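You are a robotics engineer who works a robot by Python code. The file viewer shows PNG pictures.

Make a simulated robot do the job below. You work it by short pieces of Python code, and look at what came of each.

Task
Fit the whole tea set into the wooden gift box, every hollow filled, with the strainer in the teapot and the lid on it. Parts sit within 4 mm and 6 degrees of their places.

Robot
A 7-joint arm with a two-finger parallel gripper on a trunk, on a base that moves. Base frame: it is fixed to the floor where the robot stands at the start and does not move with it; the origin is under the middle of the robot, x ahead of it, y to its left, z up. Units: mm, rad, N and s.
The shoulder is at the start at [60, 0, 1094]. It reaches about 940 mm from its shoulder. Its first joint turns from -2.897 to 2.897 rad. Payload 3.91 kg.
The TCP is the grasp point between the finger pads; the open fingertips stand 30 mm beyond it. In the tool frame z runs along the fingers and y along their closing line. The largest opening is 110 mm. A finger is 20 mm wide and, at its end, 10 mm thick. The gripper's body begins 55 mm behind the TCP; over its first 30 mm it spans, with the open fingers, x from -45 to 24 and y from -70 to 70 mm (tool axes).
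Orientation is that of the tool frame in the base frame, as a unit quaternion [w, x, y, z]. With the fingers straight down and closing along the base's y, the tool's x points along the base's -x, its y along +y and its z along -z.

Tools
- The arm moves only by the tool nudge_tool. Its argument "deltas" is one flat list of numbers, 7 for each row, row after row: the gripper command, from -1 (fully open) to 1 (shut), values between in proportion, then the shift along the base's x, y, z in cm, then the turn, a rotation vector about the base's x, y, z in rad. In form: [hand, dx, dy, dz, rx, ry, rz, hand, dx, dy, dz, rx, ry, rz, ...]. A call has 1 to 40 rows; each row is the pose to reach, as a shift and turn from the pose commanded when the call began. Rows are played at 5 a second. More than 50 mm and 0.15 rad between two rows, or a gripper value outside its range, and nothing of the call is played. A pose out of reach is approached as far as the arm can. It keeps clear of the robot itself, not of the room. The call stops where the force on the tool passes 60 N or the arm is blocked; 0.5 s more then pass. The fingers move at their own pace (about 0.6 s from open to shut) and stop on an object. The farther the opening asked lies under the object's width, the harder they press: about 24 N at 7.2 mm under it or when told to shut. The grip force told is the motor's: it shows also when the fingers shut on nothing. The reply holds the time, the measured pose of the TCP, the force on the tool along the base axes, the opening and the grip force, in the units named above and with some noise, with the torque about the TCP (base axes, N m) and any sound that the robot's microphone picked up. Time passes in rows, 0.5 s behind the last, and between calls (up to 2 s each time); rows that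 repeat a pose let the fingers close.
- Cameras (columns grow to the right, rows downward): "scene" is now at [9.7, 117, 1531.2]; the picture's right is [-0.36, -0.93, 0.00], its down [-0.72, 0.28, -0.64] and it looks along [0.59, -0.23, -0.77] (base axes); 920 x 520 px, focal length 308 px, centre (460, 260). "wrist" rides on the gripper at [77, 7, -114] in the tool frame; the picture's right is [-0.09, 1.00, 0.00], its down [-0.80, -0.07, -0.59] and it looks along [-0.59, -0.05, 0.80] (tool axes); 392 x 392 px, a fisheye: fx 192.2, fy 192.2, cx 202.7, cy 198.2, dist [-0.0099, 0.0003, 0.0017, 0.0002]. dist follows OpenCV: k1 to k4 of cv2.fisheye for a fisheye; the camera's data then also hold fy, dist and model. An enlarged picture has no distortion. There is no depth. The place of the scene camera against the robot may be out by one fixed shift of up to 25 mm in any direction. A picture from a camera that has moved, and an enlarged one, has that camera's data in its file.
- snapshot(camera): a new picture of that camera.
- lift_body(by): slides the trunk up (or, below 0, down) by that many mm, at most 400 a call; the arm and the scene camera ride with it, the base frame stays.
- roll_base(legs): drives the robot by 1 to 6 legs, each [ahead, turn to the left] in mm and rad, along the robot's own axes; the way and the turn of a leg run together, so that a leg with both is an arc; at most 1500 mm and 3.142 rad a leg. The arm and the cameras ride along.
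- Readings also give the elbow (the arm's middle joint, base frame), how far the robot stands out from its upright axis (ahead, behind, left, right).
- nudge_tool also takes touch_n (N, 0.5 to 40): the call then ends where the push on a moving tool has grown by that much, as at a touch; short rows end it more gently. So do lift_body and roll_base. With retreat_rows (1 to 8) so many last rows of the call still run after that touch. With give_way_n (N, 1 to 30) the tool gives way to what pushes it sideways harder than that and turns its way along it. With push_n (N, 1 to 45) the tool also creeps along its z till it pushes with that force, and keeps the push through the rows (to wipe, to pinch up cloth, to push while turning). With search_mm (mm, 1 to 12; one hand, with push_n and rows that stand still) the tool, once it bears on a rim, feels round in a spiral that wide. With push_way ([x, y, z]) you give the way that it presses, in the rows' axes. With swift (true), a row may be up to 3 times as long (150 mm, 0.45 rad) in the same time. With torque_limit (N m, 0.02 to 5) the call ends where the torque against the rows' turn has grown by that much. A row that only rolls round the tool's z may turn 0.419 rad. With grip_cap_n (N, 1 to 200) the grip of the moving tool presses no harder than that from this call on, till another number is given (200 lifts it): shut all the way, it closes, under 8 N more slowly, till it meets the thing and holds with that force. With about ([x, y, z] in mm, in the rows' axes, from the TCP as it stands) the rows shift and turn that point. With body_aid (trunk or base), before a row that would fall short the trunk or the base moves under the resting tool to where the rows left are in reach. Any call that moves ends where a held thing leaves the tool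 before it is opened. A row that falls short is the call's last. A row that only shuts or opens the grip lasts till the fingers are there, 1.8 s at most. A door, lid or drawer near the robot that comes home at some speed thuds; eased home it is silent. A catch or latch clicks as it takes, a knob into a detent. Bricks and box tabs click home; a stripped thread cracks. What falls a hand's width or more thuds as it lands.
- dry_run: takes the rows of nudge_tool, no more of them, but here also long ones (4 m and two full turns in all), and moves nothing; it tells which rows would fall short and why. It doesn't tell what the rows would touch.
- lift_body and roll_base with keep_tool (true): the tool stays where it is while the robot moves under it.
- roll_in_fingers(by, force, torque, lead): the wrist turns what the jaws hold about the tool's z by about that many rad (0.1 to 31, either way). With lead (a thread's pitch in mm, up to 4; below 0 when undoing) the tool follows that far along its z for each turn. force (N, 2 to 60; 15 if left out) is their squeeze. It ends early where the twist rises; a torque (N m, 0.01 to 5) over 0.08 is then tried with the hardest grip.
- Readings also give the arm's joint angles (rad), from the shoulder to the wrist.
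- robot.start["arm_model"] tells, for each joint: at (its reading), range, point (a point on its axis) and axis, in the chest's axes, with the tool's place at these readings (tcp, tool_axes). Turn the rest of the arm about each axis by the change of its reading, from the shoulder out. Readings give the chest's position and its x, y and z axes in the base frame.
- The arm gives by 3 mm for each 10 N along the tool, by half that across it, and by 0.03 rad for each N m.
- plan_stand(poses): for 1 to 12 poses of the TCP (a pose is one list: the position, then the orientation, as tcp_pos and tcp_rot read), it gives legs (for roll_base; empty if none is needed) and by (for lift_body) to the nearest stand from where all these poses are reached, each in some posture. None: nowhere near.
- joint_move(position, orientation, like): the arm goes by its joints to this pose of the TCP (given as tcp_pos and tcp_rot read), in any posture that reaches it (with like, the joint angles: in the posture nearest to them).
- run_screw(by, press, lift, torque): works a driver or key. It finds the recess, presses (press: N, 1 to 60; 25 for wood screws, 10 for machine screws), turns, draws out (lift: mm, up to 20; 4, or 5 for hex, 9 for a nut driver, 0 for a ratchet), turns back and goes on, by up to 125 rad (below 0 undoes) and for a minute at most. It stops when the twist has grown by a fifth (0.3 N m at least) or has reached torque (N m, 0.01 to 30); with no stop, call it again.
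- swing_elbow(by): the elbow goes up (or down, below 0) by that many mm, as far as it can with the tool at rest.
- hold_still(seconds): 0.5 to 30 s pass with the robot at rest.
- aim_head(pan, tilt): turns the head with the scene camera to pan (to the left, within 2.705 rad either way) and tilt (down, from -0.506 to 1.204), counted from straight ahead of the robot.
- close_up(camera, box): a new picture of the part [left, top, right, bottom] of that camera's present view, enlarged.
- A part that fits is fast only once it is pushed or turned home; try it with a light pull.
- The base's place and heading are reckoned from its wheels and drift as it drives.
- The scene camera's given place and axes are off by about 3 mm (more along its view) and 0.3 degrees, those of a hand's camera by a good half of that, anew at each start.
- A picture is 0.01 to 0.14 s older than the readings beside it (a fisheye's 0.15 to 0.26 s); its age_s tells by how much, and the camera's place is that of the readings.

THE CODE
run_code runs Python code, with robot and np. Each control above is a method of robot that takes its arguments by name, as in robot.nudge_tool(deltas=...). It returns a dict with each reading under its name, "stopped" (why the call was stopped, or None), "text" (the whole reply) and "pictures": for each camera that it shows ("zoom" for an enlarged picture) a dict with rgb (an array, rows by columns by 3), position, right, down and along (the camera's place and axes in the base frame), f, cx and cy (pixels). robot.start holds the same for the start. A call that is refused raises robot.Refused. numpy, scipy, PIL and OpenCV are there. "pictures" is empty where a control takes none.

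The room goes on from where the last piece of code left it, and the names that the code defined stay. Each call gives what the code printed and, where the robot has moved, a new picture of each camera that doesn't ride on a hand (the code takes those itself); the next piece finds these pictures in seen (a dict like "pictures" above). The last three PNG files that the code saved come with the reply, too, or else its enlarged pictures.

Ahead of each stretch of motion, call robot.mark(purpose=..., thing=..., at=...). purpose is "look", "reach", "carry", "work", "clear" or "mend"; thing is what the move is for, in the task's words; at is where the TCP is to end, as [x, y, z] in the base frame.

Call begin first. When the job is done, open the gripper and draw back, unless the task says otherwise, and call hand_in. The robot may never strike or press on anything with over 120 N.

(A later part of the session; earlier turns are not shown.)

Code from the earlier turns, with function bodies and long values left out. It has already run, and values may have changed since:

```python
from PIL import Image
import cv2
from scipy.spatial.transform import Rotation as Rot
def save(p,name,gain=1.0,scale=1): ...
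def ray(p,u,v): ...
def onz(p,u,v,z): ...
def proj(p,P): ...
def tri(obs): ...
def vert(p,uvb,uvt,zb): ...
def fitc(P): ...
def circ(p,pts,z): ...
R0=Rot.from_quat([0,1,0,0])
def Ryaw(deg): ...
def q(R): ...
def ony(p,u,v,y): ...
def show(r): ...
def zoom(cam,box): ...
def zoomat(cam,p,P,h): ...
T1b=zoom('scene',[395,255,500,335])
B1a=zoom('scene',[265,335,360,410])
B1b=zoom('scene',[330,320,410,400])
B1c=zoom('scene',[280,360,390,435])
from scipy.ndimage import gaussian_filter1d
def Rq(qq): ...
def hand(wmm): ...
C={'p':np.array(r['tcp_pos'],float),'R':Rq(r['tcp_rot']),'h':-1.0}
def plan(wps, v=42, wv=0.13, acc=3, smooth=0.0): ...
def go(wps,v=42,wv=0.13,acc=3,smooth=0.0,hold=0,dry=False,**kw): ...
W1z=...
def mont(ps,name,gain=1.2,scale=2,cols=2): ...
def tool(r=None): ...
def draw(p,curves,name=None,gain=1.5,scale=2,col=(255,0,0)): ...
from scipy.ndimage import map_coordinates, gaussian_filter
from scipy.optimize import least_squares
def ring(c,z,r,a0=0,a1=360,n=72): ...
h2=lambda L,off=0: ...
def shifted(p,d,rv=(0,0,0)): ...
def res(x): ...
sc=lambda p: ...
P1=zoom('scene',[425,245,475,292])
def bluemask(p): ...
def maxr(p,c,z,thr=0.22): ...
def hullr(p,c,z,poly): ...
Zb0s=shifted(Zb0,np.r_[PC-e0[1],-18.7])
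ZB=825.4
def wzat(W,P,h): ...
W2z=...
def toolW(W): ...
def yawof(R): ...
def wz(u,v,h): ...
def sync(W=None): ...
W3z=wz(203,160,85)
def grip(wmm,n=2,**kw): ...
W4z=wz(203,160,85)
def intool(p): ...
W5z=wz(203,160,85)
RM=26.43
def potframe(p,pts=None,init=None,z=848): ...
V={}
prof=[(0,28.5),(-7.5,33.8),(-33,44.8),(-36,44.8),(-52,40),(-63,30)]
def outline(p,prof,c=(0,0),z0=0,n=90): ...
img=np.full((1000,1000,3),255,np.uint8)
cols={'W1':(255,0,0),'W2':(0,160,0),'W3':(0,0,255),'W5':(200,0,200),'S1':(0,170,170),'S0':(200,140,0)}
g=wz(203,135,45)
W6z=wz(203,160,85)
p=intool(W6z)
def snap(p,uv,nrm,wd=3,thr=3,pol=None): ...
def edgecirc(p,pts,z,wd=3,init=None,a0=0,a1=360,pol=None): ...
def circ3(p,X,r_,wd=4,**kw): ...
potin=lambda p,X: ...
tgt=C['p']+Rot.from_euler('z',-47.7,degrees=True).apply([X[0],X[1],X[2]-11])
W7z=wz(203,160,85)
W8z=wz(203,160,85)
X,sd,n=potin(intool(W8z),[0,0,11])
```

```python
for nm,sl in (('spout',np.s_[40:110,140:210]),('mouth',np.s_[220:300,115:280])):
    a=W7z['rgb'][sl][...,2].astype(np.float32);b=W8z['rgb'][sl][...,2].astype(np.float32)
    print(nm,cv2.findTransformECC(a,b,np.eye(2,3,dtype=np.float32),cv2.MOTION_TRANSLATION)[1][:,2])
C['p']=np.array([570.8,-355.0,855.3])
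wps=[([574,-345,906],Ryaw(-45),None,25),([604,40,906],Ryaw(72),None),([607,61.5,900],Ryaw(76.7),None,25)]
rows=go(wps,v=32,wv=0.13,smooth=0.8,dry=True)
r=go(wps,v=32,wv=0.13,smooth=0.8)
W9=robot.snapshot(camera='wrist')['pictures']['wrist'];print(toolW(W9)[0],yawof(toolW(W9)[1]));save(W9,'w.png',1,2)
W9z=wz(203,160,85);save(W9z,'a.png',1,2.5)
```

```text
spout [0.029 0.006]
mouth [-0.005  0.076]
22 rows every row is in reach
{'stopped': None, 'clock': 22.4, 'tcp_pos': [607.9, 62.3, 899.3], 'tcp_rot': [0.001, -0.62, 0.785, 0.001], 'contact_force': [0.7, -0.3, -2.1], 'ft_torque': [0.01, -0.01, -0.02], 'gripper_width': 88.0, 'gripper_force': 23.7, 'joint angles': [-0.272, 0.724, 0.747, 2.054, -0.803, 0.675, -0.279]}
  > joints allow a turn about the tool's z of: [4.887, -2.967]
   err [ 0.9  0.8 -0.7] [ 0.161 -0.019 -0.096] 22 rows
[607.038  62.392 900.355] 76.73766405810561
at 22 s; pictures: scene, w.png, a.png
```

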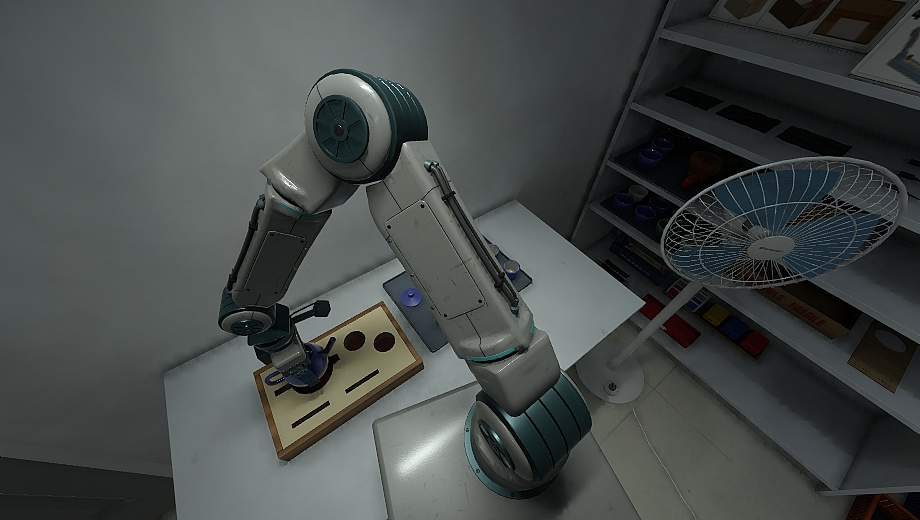

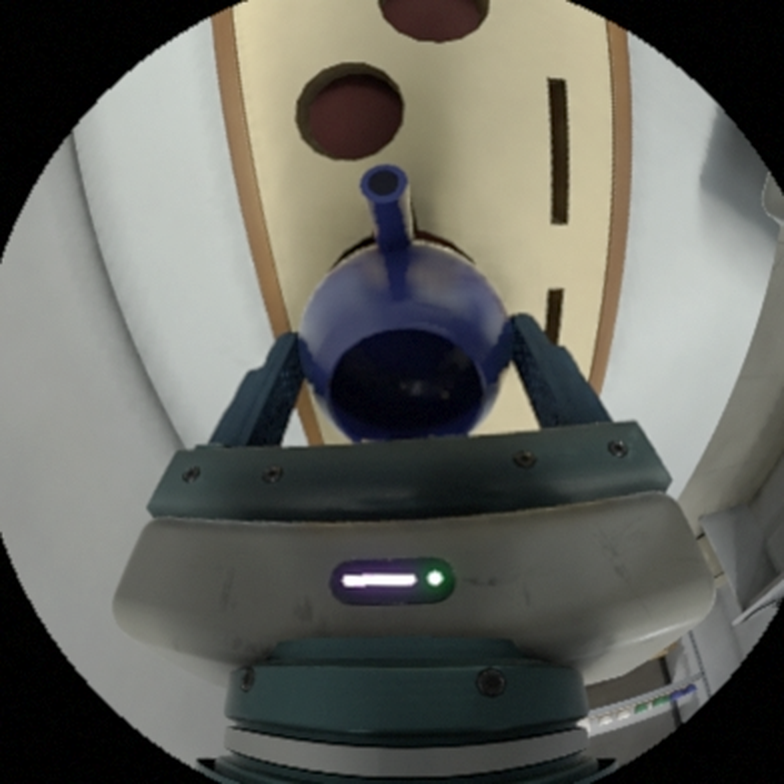

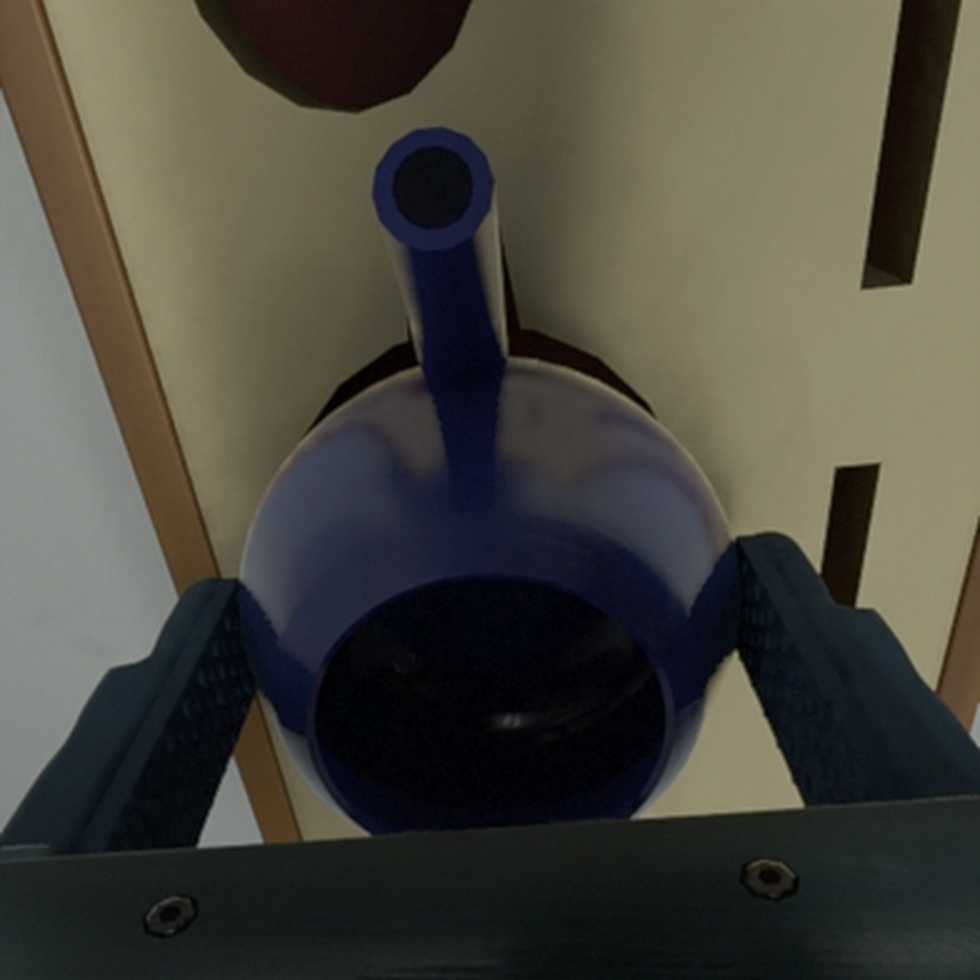

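```python
def contour_model(p,Pin,step=2.0):
    im=gaussian_filter(p['rgb'][...,1].astype(float),0.6);u,v=proj(p,Pin)[0]
    foam=np.percentile(im,75);m=(im<0.72*foam).astype(np.uint8)
    cs,_=cv2.findContours(m,cv2.RETR_LIST,cv2.CHAIN_APPROX_NONE)
    cc=min([c for c in cs if cv2.pointPolygonTest(c,(float(u),float(v)),False)>0],key=cv2.contourArea)[:,0].astype(float)+.5
    cs_=gaussian_filter1d(cc,2,axis=0,mode='wrap');tg=np.roll(cs_,-1,0)-np.roll(cs_,1,0);n=np.c_[tg[:,1],-tg[:,0]];n/=np.linalg.norm(n,axis=1)[:,None]
    if ((cs_-cs_.mean(0))*n).sum()<0:n=-n
    e=snap(p,cs_,n,3,pol=(.5,.7,.3));P=np.array([onz(p,a,b,ZB) for a,b in e]);P=gaussian_filter1d(P,1.0,axis=0,mode='wrap')
    Q=np.vstack([P,P[:1]]);s=np.r_[0,np.cumsum(np.linalg.norm(np.diff(Q,axis=0),axis=1))];ss=np.arange(0,s[-1]-step/2,step)
    P=np.stack([np.interp(ss,s,Q[:,i]) for i in range(3)],1);tg=np.roll(P,-1,0)-np.roll(P,1,0);N=np.c_[tg[:,1],-tg[:,0],0*tg[:,0]];N/=np.linalg.norm(N,axis=1)[:,None]
    if ((P-P.mean(0))*N).sum()<0:N=-N
    return P,N
BM={'pot':contour_model(sc(B1a),[607,62,ZB]),'h1':contour_model(sc(B1b),[597,-46,ZB]),'h2':contour_model(sc(B1b),[540,-91,ZB]),'sl1':contour_model(sc(B1c),[532.4,110.9,ZB]),'sl2':contour_model(sc(B1c),[506.3,0.4,ZB])}
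BC={}
for k in('h1','h2'): print(k,fitc(BM[k][0]));BC[k]=fitc(BM[k][0])[0]
P=BM['pot'][0];f=fitc(P[np.linalg.norm(P[:,:2]-[607.3,62.7],axis=1)<46.8]);print(f);BC['pot']=f[0]
for k in('sl1','sl2'):
    rc=cv2.minAreaRect(BM[k][0][:,:2].astype(np.float32));print(k,rc);BC[k]=np.array(rc[0])
d=BC['sl1']-BC['sl2'];BY=np.degrees(np.arctan2(d[1],d[0]));print(BY)
def boxfit(ps,keys,x0=None,mask=None,verbose=True):
    # camera correction (dx,dy,dz,dyaw) that lays the box model on the pictures
    x=np.zeros(4) if x0 is None else np.array(x0,float)
    P=np.vstack([BM[k][0] for k in keys]);N=np.vstack([BM[k][1] for k in keys])
    if mask is not None: kk=mask(P);P=P[kk];N=N[kk]
    for wd in (8,4,2.5):
        obs=[]
        for p in ps:
            pc=shifted(p,x[:3],(0,0,x[3]));uv=proj(pc,P);tg=proj(pc,P+np.c_[-N[:,1],N[:,0],N[:,2]]*.3)-uv;n=np.c_[tg[:,1],-tg[:,0]];n/=np.linalg.norm(n,axis=1)[:,None]
            n*=np.sign(((proj(pc,P+N*.3)-uv)*n).sum(1))[:,None]
            im=gaussian_filter(p['rgb'][...,1].astype(float),0.7);H,W_=im.shape;ok=(uv.min(1)>wd+2)&(uv[:,0]<W_-wd-2)&(uv[:,1]<H-wd-2)&((P-pc['position'])@pc['along']>0)
            s=np.arange(-wd,wd+.01,.1);f=lambda d:map_coordinates(im,[uv[:,1,None]-.5+(s+d)*n[:,1,None],uv[:,0,None]-.5+(s+d)*n[:,0,None]],order=1)
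            g=gaussian_filter1d(f(.6)-f(-.6),3,axis=1);i=g.argmax(1);ok&=(g.max(1)>10)&(i>0)&(i<len(s)-1)
            obs.append((p,P[ok],(uv+s[i][:,None]*n)[ok],n[ok]))
        fun=lambda x:np.concatenate([((proj(shifted(p,x[:3],(0,0,x[3])),Pk)-e)*n).sum(1) for p,Pk,e,n in obs if len(Pk)])
        s_=least_squares(fun,x,loss='cauchy',f_scale=0.5,x_scale=[1,1,1,.01]);x=s_.x
    if verbose:print('boxfit',x[:3],np.degrees(x[3]).round(2),'n',len(s_.fun),'med px',np.median(np.abs(s_.fun)).round(2))
    return x
W9b=[W9z,wzat(W9,[*BC['h1'],ZB],30),wz(278,90,35),wz(200,125,40)]
x=boxfit(W9b,['pot','h1','h2','sl1','sl2'],mask=lambda P:(np.linalg.norm(P[:,:2]-[615,95],axis=1)>68))
cor=lambda p,x:shifted(p,x[:3],(0,0,x[3]))
t,R=toolW(cor(W9,x));print('tool in box frame',t,yawof(R))
allc=[BM[k][0] for k in BM]
ims=[draw(cor(p,x),allc,None,1.5,1.7) for p in W9b]
Image.fromarray(np.vstack([np.hstack(ims[:2]),np.hstack(ims[2:])])).save('a.png')
p=intool(W9z);e=circ3(p,[1.5,0,8],RM,wd=2,a0=65,a1=295,pol=(.5,.5,.7));print(e)
X=e[0];print('spout',onz(p,433/2.5,188/2.5,X[2]-3.9))
g=zoom('scene',[255,325,350,405]);save(g,'b.png',1.5,1.5)
```

```text
h1 (array([596.836, -46.438]), np.float64(25.506286200577136), np.float64(0.13561583831569138))
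h2 (array([540.533, -90.916]), np.float64(25.501975112308077), np.float64(0.14716924022987116))
(array([607.377,  62.627]), np.float64(46.033592215325704), np.float64(0.18560961637338028))
sl1 ((532.3935546875, 110.79052734375), (77.81742095947266, 10.243067741394043), 76.67280578613281)
sl2 ((506.2719421386719, 0.4344673156738281), (77.85694885253906, 10.244058609008789), 76.68289184570312)
76.68301476703833
boxfit [-1.721 -2.148  2.992] -0.62 n 150 med px 0.14
tool in box frame [606.112  59.974 903.346] 76.11895680883467
(array([1.284, 0.104, 8.727]), np.float64(0.14), 52)
spout [-69.187   0.173   4.827]
at 22 s; pictures: a.png, b.png
```

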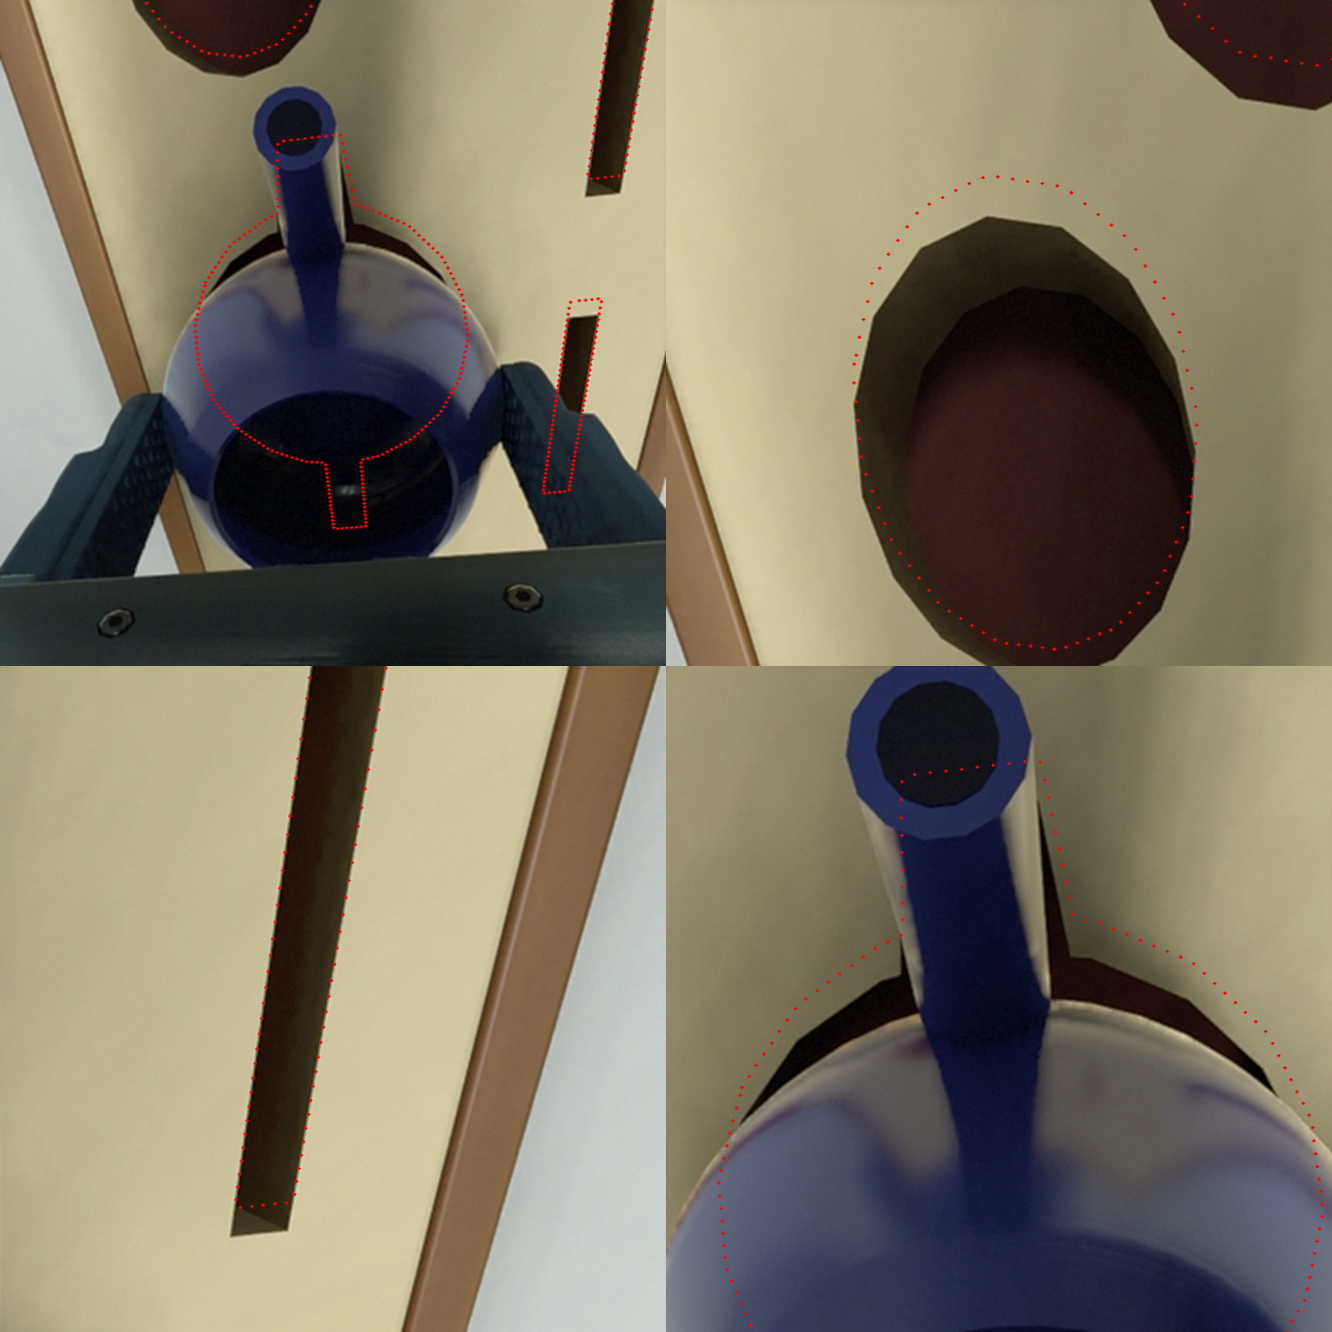

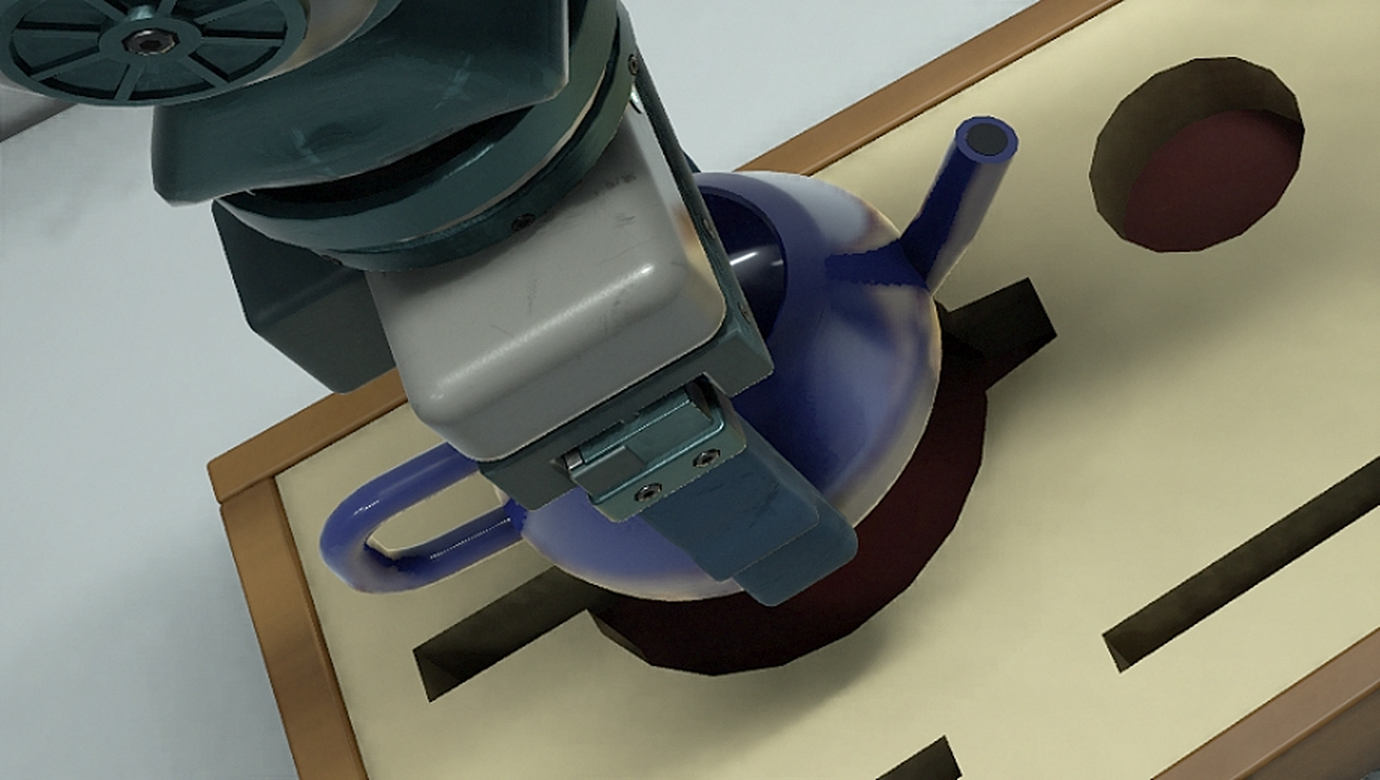

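```python
x=boxfit(W9b,['pot','h1','h2','sl1','sl2'],x0=[-3.2,-8.4,3,-0.01],mask=lambda P:(np.linalg.norm(P[:,:2]-[615,95],axis=1)>68))
x=boxfit(W9b,['pot','h1','h2','sl1','sl2'],x0=x,mask=lambda P:(np.linalg.norm(P[:,:2]-[615,95],axis=1)>68))
X9=x
t,R=toolW(cor(W9,x));print('tool in box frame',t,yawof(R),R.apply([0,0,1]))
ims=[draw(cor(p,x),allc,None,1.5,1.7) for p in W9b]
Image.fromarray(np.vstack([np.hstack(ims[:2]),np.hstack(ims[2:])])).save('a.png')
def b2w(W,x,P):
    # box-model point -> base frame as that picture's camera has it
    o=np.array(W['position']);return o+Rot.from_rotvec([0,0,-x[3]]).apply(np.array(P,float)-o-x[:3])
for k in BC:print(k,b2w(W9,x,[*BC[k],ZB]))
print('yaw',BY-np.degrees(x[3]))
pc=cor(W9b[1],x)
print('floor',[(dz,circ(pc,[((u-666)/1.7,v/1.7) for u,v in [(906,455),(922,370),(965,312),(1025,287),(1080,295),(915,525)]],ZB-dz)) for dz in (27,29,31)])
```

```text
boxfit [-3.408 -6.05   1.005] -0.53 n 358 med px 0.2
boxfit [-3.407 -6.05   1.007] -0.53 n 358 med px 0.2
tool in box frame [604.306  56.114 901.361] 76.21230508035399 [ 0.003  0.002 -1.   ]
h1 [600.509 -40.224 824.393]
h2 [544.615 -85.217 824.393]
pot [610.048  68.933 824.393]
sl1 [534.627 116.407 824.393]
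sl2 [509.518   5.816 824.393]
yaw 77.20837374478994
floor [(27, (array([596.787, -47.005]), np.float64(24.66315853642553), np.float64(0.08062746991664331))), (29, (array([596.951, -47.278]), np.float64(24.89077640916894), np.float64(0.08137158601010983))), (31, (array([597.114, -47.551]), np.float64(25.118394281896602), np.float64(0.08211570210359398)))]
at 22 s; pictures: a.png
```

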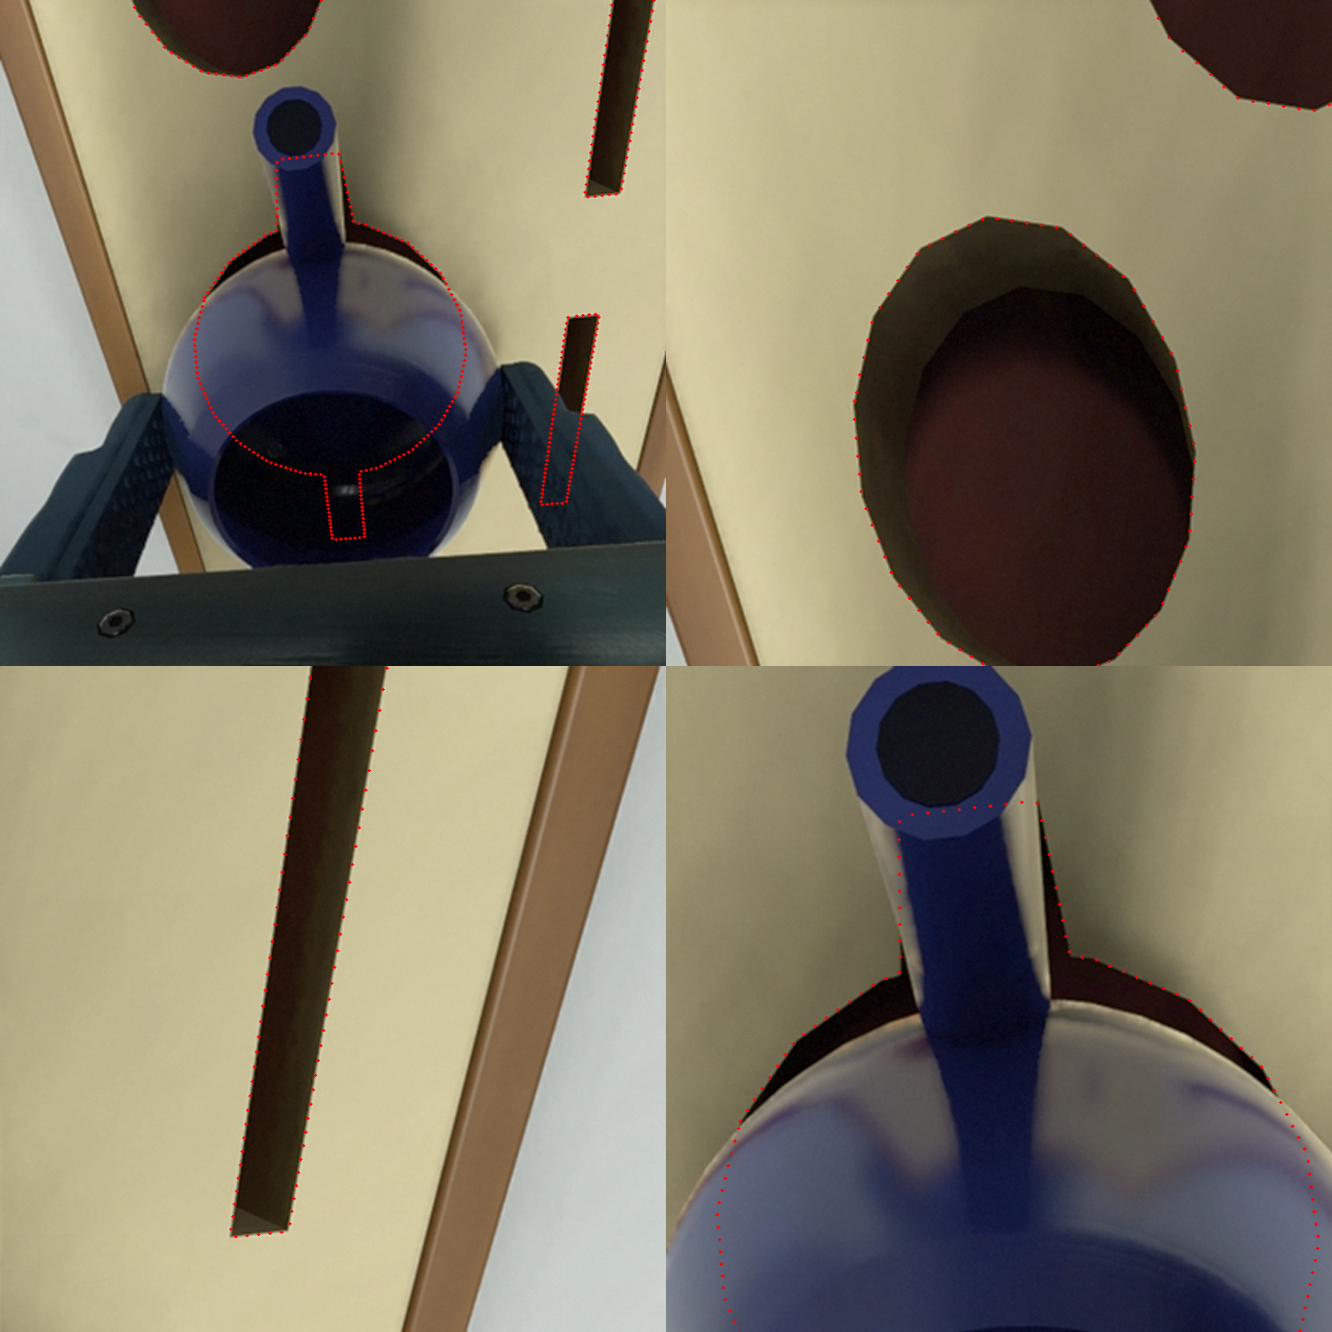

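```python
sync(W9)
robot.mark(purpose='carry',thing='teapot',at=[609.8,67.7,855])
r=go([([609.75,67.66,888],Ryaw(77.2),None),([609.75,67.66,876],None,None)],v=10,acc=2,smooth=0.3)
W10=robot.snapshot(camera='wrist')['pictures']['wrist']
W10b=[wz(203,160,85),wzat(W10,[600,-40,ZB],35),wzat(W10,[510,15,ZB],40)]
x=boxfit(W10b,['h1','h2','sl1','sl2'],x0=X9,mask=lambda P:P[:,1]<85);X10=x
t,R=toolW(cor(W10,x));e=circ3(intool(W10b[0]),[1.3,0,8.5],RM,wd=2,a0=65,a1=295,pol=(.5,.5,.7));print(e)
print('tool in box frame',t,yawof(R),'pot off',(t+(R*R0.inv()).apply(e[0]-[0,0,34]))[:2]-BC['pot'],toolW(W10)[0])
Image.fromarray(np.hstack([draw(cor(p,x),allc,None,1.5,1.3) for p in W10b])).save('a.png')
g=zoom('scene',[255,325,350,405]);save(g,'b.png',1.5,1.5)
```

```text
{'stopped': None, 'clock': 23.7, 'tcp_pos': [612.1, 66.1, 874.1], 'tcp_rot': [0.0, -0.623, 0.782, 0.0], 'contact_force': [-0.9, 0.3, -1.4], 'ft_torque': [-0.03, -0.01, 0.0], 'gripper_width': 88.0, 'gripper_force': 23.8, 'joint angles': [-0.319, 0.777, 0.696, 2.037, -0.852, 0.641, -0.25]}
  > joints allow a turn about the tool's z of: [4.887, -2.967]
   err [ 2.35 -1.56 -1.9 ] [ 0.     0.    -0.113] 5 rows
boxfit [-1.838 -4.057  3.695] 0.02 n 229 med px 0.19
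(array([1.158, 0.132, 8.774]), np.float64(0.12), 52)
tool in box frame [608.026  61.185 879.352] 77.12831994817611 pot off [ 0.791 -0.268] [609.885  65.235 875.658]
at 24 s; pictures: scene, a.png, b.png
```

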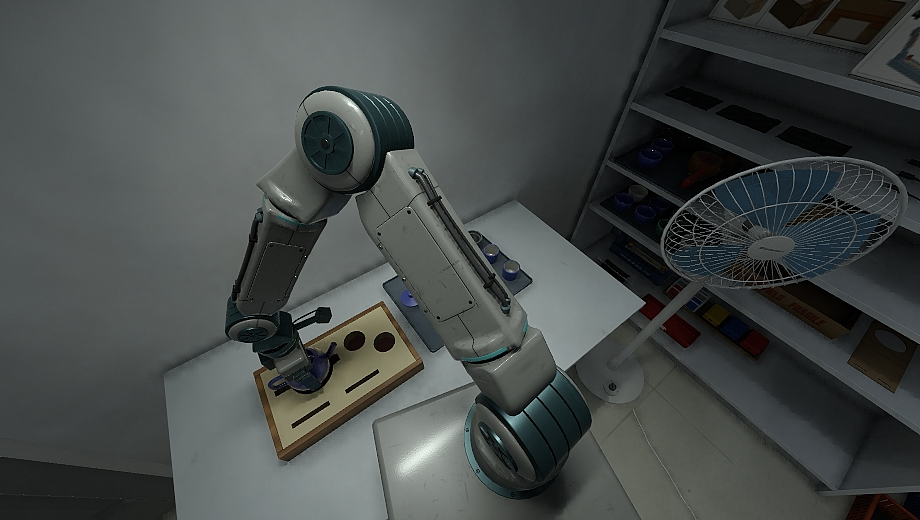

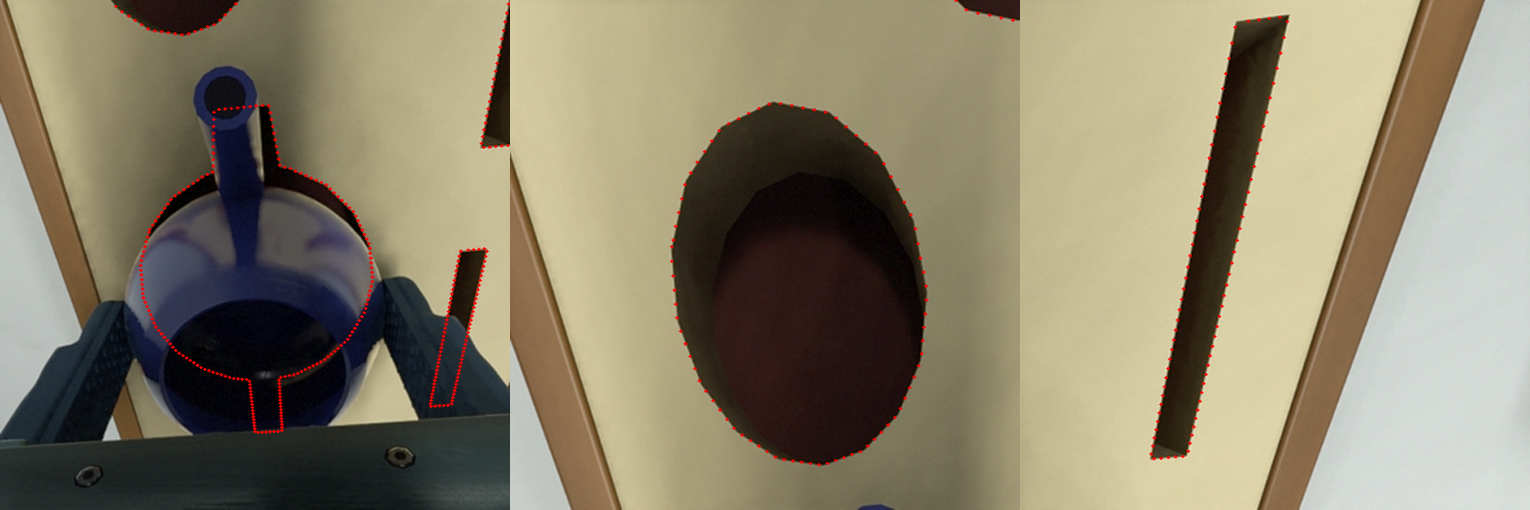

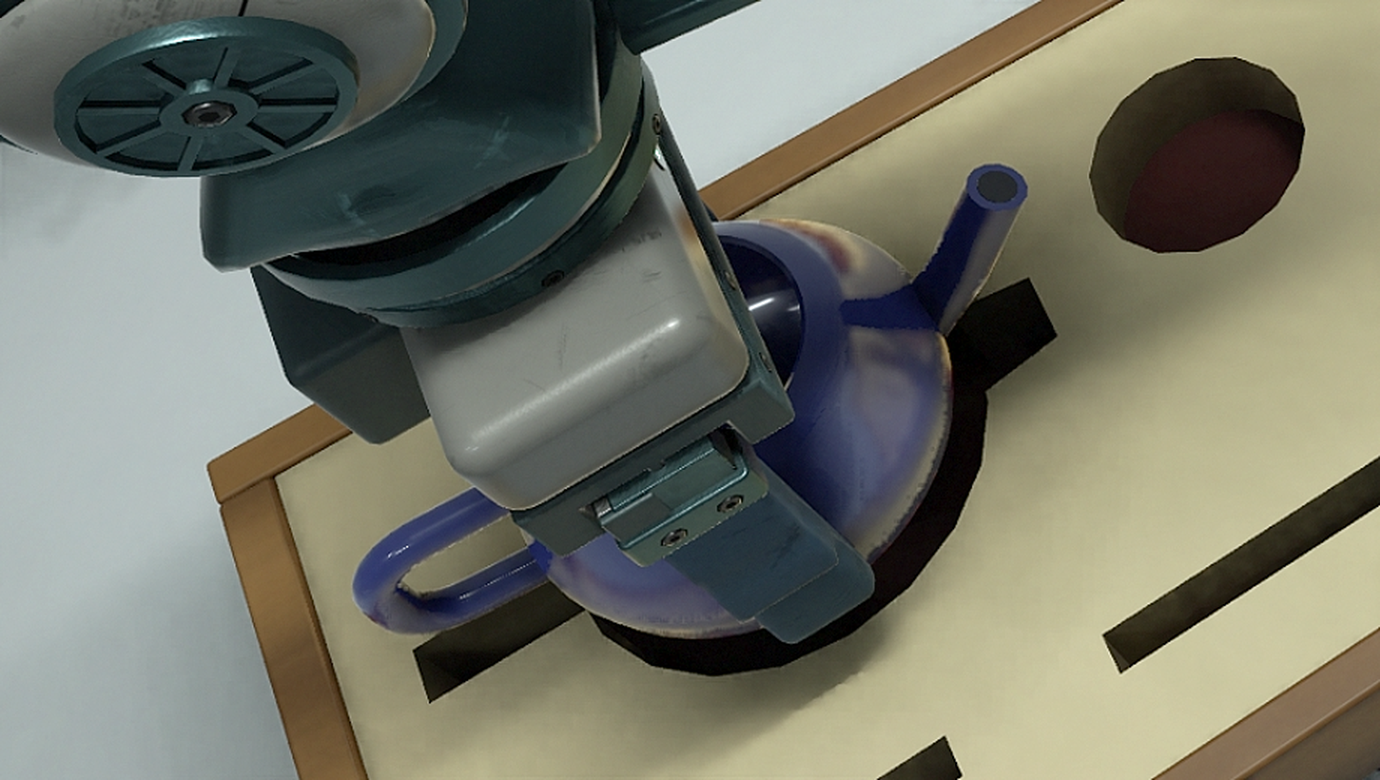

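```python
p0=C['p'].copy()
r=go([(p0+[-0.7,0.2,-6],None,None,5),(p0+[-0.7,0.2,-19],None,None,5),(p0+[-0.7,0.2,-26],None,None,1.8)],acc=1,touch_n=4)
W11=robot.snapshot(camera='wrist')['pictures']['wrist']
W11b=[wz(203,160,85),wzat(W11,[600,-40,ZB],35),wzat(W11,[510,15,ZB],40)]
x=boxfit(W11b,['h1','h2','sl1','sl2'],x0=(X9+X10)/2,mask=lambda P:P[:,1]<85);X11=x
t,R=toolW(cor(W11,x));e=circ3(intool(W11b[0]),[1.3,0,8.5],RM,wd=2,a0=65,a1=295,pol=(.5,.5,.7));print(e)
print('tool in box frame',t,yawof(R),'pot off',(t+(R*R0.inv()).apply(e[0]-[0,0,34]))[:2]-BC['pot'],toolW(W11)[0])
Image.fromarray(np.hstack([draw(cor(p,x),allc,None,1.5,1.3) for p in W11b])).save('a.png')
g=zoom('scene',[255,325,350,405]);save(g,'b.png',1.5,1.5)
```

```text
{'stopped': "stopped in row 9: the force on the tool changed by as much as was asked; the commanded pose now lies on the row's line, as far along as the tool got", 'clock': 26.1, 'tcp_pos': [608.8, 66.8, 852.0], 'tcp_rot': [0.001, -0.623, 0.782, 0.001], 'contact_force': [-0.2, 0.1, -3.1], 'ft_torque': [-0.03, -0.02, -0.04], 'gripper_width': 88.0, 'gripper_force': 23.9, 'joint angles': [-0.36, 0.815, 0.646, 2.035, -0.894, 0.595, -0.209]}
  > joints allow a turn about the tool's z of: [4.887, -2.967]
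  > stopped in row 9: the force on the tool changed by as much as was asked; the commanded pose now lies on the row's line, as far along as the tool got
   err [-0.25 -1.06  2.  ] [ 0.161 -0.018 -0.113] 9 rows
boxfit [-3.24  -3.753  0.978] 0.03 n 183 med px 0.19
(array([1.706, 0.115, 8.632]), np.float64(0.05), 46)
tool in box frame [606.983  62.802 854.352] 77.144411842313 pot off [-0.096  1.949] [610.262  66.542 853.374]
at 26 s; pictures: scene, a.png, b.png
```

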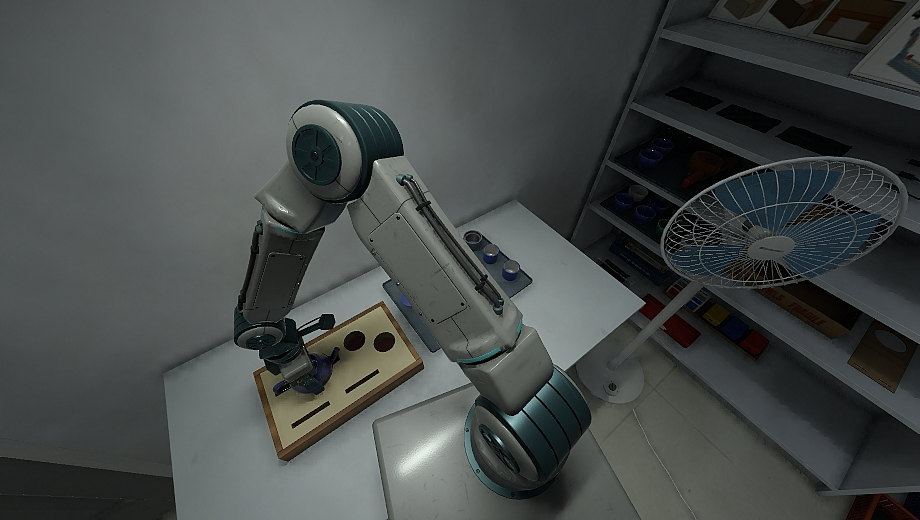

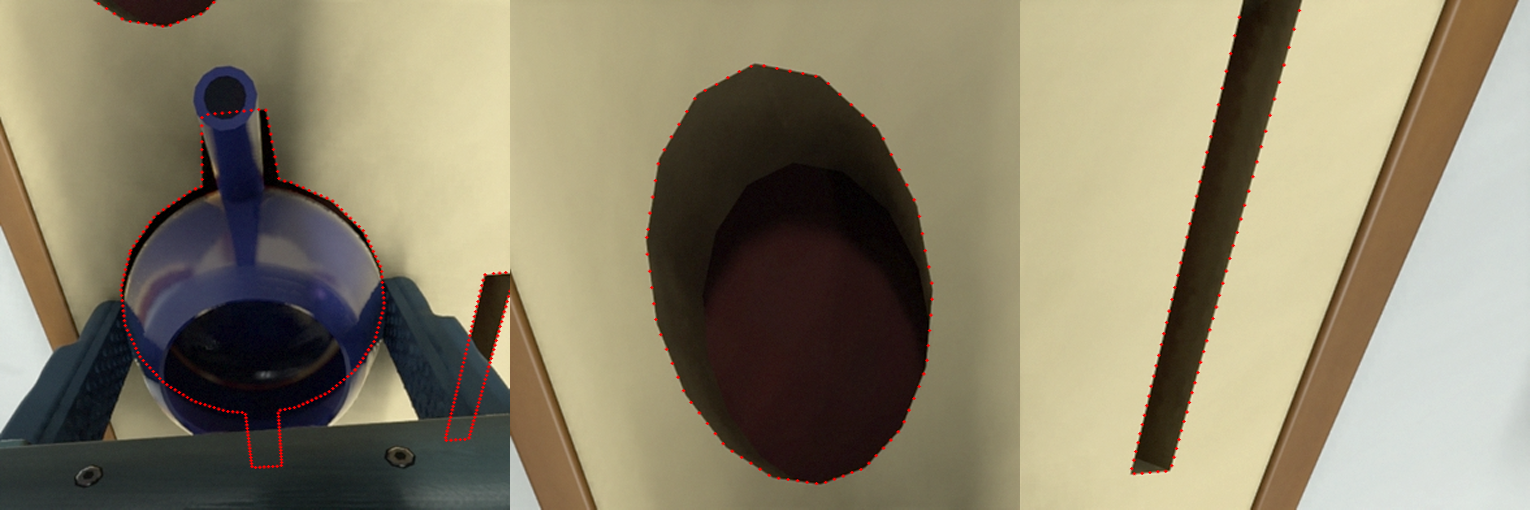

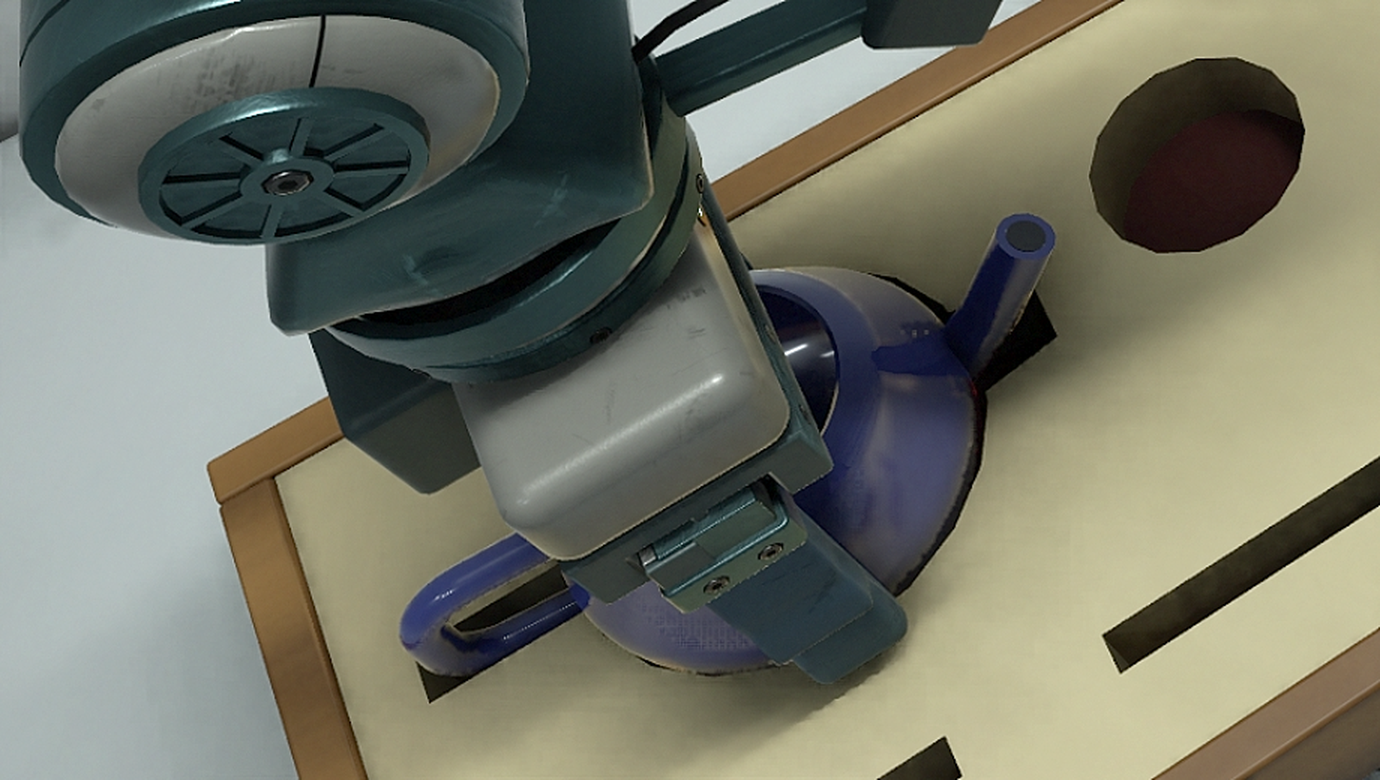

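```python
T2=zoom('scene',[455,222,525,285])
C['p']=np.array([609.5,66.7,852.7]);C['R']=Ryaw(77.2);p0=C['p']+[-0.3,-1.4,0]
robot.mark(purpose='clear',thing='teapot',at=[609,60,905])
r=go([(p0,None,None,1.0),(p0+[0,0,0.1],None,hand(88),0.1),(p0+[0,0,0.4],None,hand(97),0.12),(p0+[0,0,25],None,hand(97),20),([608,55,908],None,hand(90),25)],acc=1.2)
W12=robot.snapshot(camera='wrist')['pictures']['wrist']
W12b=[wz(203,145,75),wzat(W12,[600,-40,ZB],35),wzat(W12,[510,15,ZB],40)]
x=boxfit(W12b,['h1','h2','sl1','sl2'],x0=(X9+X10)/2,mask=lambda P:P[:,1]<85);X12=x
pc=cor(W12b[0],x);e=circ3(pc,[*BC['pot'],858],RM,wd=3,pol=(.5,.5,.7));print(e,e[0][:2]-BC['pot'],e[0][2]-ZB)
draw(pc,allc+[ring(e[0],e[0][2],RM)],'a.png',1.5,2.5)
g=zoom('scene',[255,325,350,405]);save(g,'b.png',1.5,1.5)
```

```text
{'stopped': None, 'clock': 28.6, 'tcp_pos': [607.6, 54.4, 908.6], 'tcp_rot': [0.002, -0.624, 0.782, -0.002], 'contact_force': [-0.2, -0.2, 0.0], 'ft_torque': [-0.02, 0.01, 0.0], 'gripper_width': 89.1, 'gripper_force': 0.0, 'joint angles': [-0.25, 0.702, 0.754, 2.059, -0.778, 0.682, -0.325]}
  > joints allow a turn about the tool's z of: [4.887, -2.967]
   err [-0.4 -0.6  0.6] [-0.036 -0.322 -0.023] 9 rows
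boxfit [-2.611 -3.218  0.592] -0.08 n 262 med px 0.19
(array([607.501,  63.238, 857.874]), np.float64(0.07), 41) [0.124 0.611] 32.474272822854914
at 29 s; pictures: scene, a.png, b.png
```

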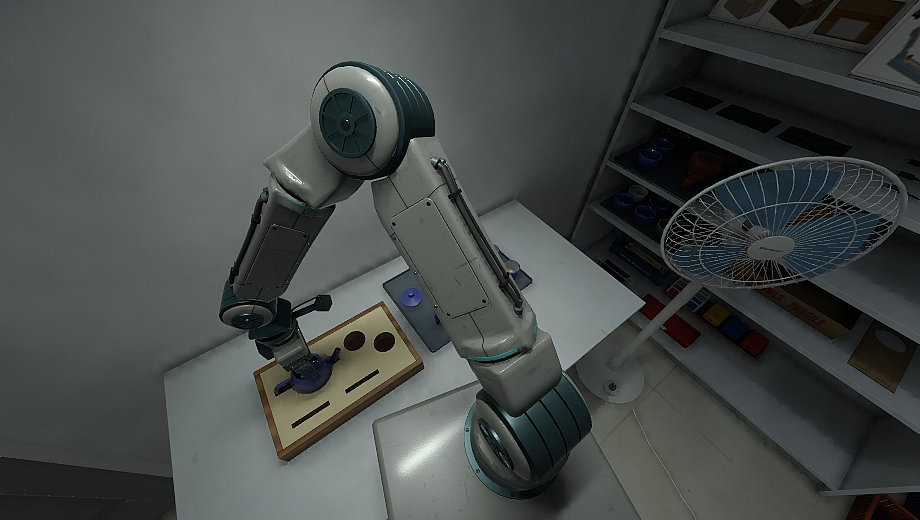

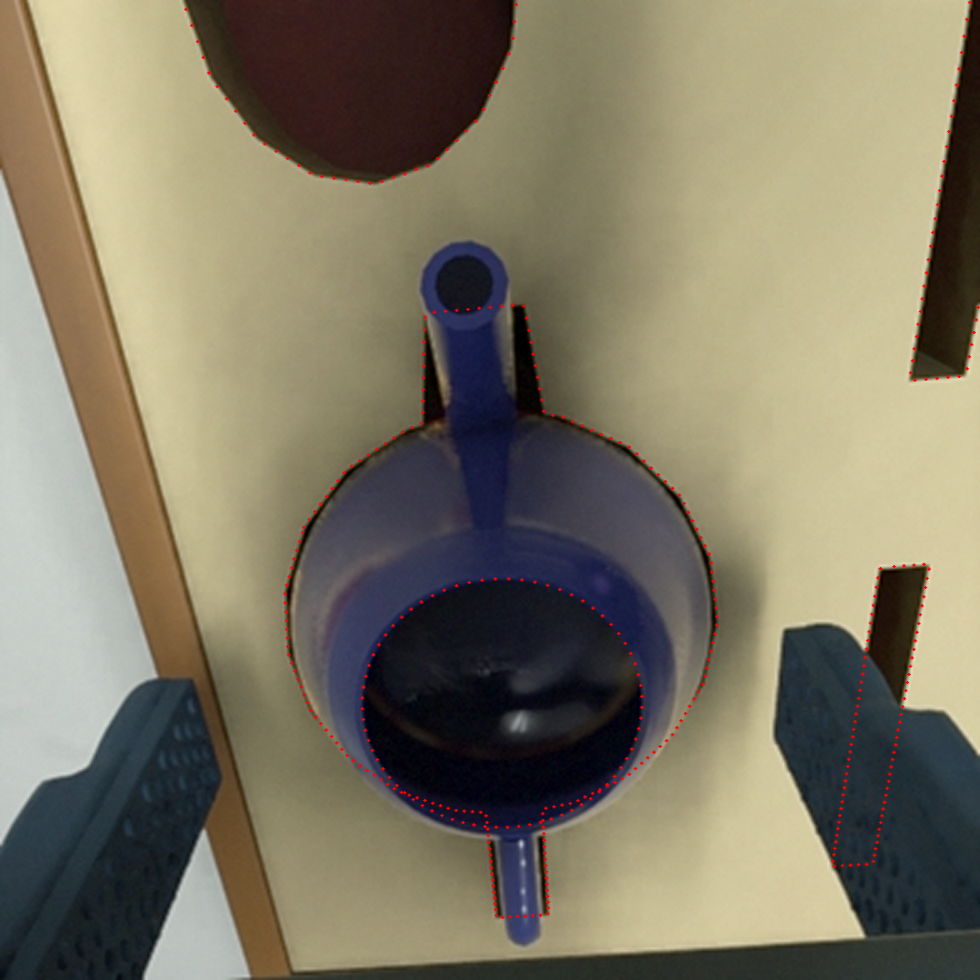

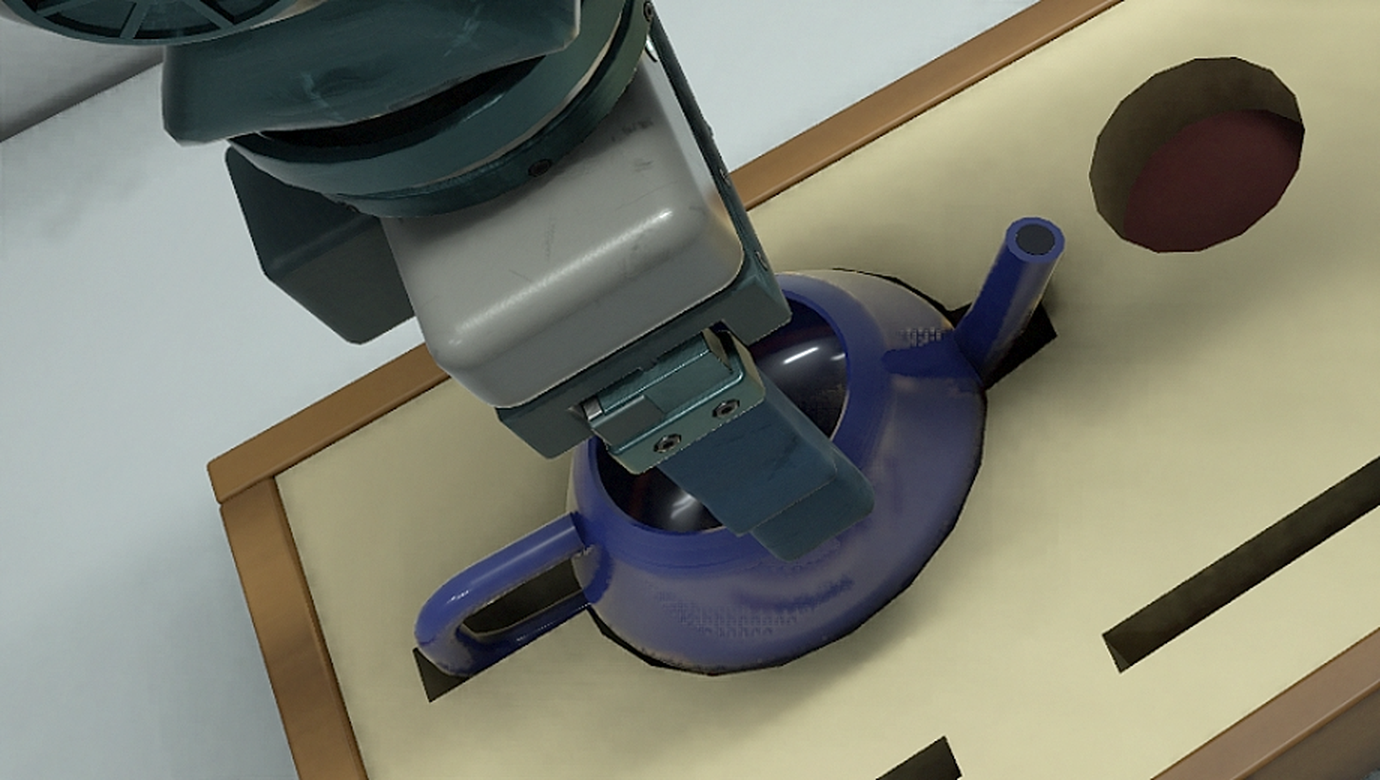

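```python
POTB=e[0].copy()
def saucer_rings(c,yaw,lean,shape,n=90):
    R_,t1,t2,ch=shape;a=np.linspace(0,2*np.pi,n,endpoint=False);T=t1+t2
    Rr=Rot.from_euler('z',yaw,degrees=True)*Rot.from_euler('x',lean,degrees=True)
    return [np.array(c)+Rr.apply(np.c_[r_*np.cos(a),np.full(n,y),r_*np.sin(a)]) for y,r_ in ((T/2,R_),(T/2-t1,R_),(-T/2,R_-ch))]
def hullpts(p,rings,n=100):
    h=cv2.convexHull(proj(p,np.vstack(rings)).astype(np.float32))[:,0].astype(float);H=np.vstack([h,h[:1]]);s=np.r_[0,np.cumsum(np.linalg.norm(np.diff(H,axis=0),axis=1))]
    f=lambda ss:np.c_[np.interp(ss%s[-1],s,H[:,0]),np.interp(ss%s[-1],s,H[:,1])]
    ss=np.linspace(0,s[-1],n,endpoint=False);uv=f(ss);tg=f(ss+1)-f(ss-1);nn=np.c_[tg[:,1],-tg[:,0]];nn/=np.linalg.norm(nn,axis=1)[:,None]
    if ((uv-uv.mean(0))*nn).sum()<0:nn=-nn
    return uv,nn
from scipy.spatial import ConvexHull
def hulldist(p,rings,e):
    eq=ConvexHull(proj(p,np.vstack(rings))).equations;return (e@eq[:,:2].T+eq[:,2]).max(1)
def silfit(ps,model,x0,wds=(8,5,3),pol=(.4,.6,-1.0),prior=None,thr=3):
    x=np.array(x0,float)
    for wd in wds:
        es=[snap(p,*hullpts(p,model(x,i)),wd,thr,pol) for i,p in enumerate(ps)]
        fun=lambda x:np.concatenate([hulldist(p,model(x,i),e) for i,(p,e) in enumerate(zip(ps,es)) if len(e)]+([prior(x)] if prior else []))
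        s_=least_squares(fun,x,loss='cauchy',f_scale=wd/5);x=s_.x
    print('silfit n',[len(e) for e in es],'med',np.median(np.abs(s_.fun)).round(2));return x
SA={}
for k,c0 in (('s2',[462.5,-368,823]),('s1',[486,-248,823])):
    ps=[W1z[k],W2z[k],sc(T1b)]
    model=lambda x,i:saucer_rings(x[:3]+(x[6+3*i:9+3*i] if i else 0),x[3],x[4],x[5:9])
    x=silfit(ps,model,c0+[78,0,37.3,4.5,3,2.5]+[0]*6,wds=(10,8,5,3,3),prior=lambda x:x[9:]*1.0);print(k,x);SA[k]=x
    ims=[draw(p,model(x,i),None,1.5,1.5 if i<2 else 588/520) for i,p in enumerate(ps)]
    Image.fromarray(np.hstack([ims[0],ims[1],ims[2][:588,380:900]])).save(k+'.png')
```

```text
silfit n [100, 61, 73] med 0.2
s2 [ 462.84  -367.576  824.922   78.404   -0.06    37.238    4.608    2.386    2.253   -0.07     0.059   -1.006   -0.109    0.106   -0.19 ]
silfit n [100, 36, 72] med 0.19
s1 [ 486.972 -251.196  824.637   78.48    -0.152   37.254    4.72     2.6      2.75     0.02    -0.175    0.339   -0.295    0.031   -0.135]
at 29 s; pictures: s2.png, s1.png
```

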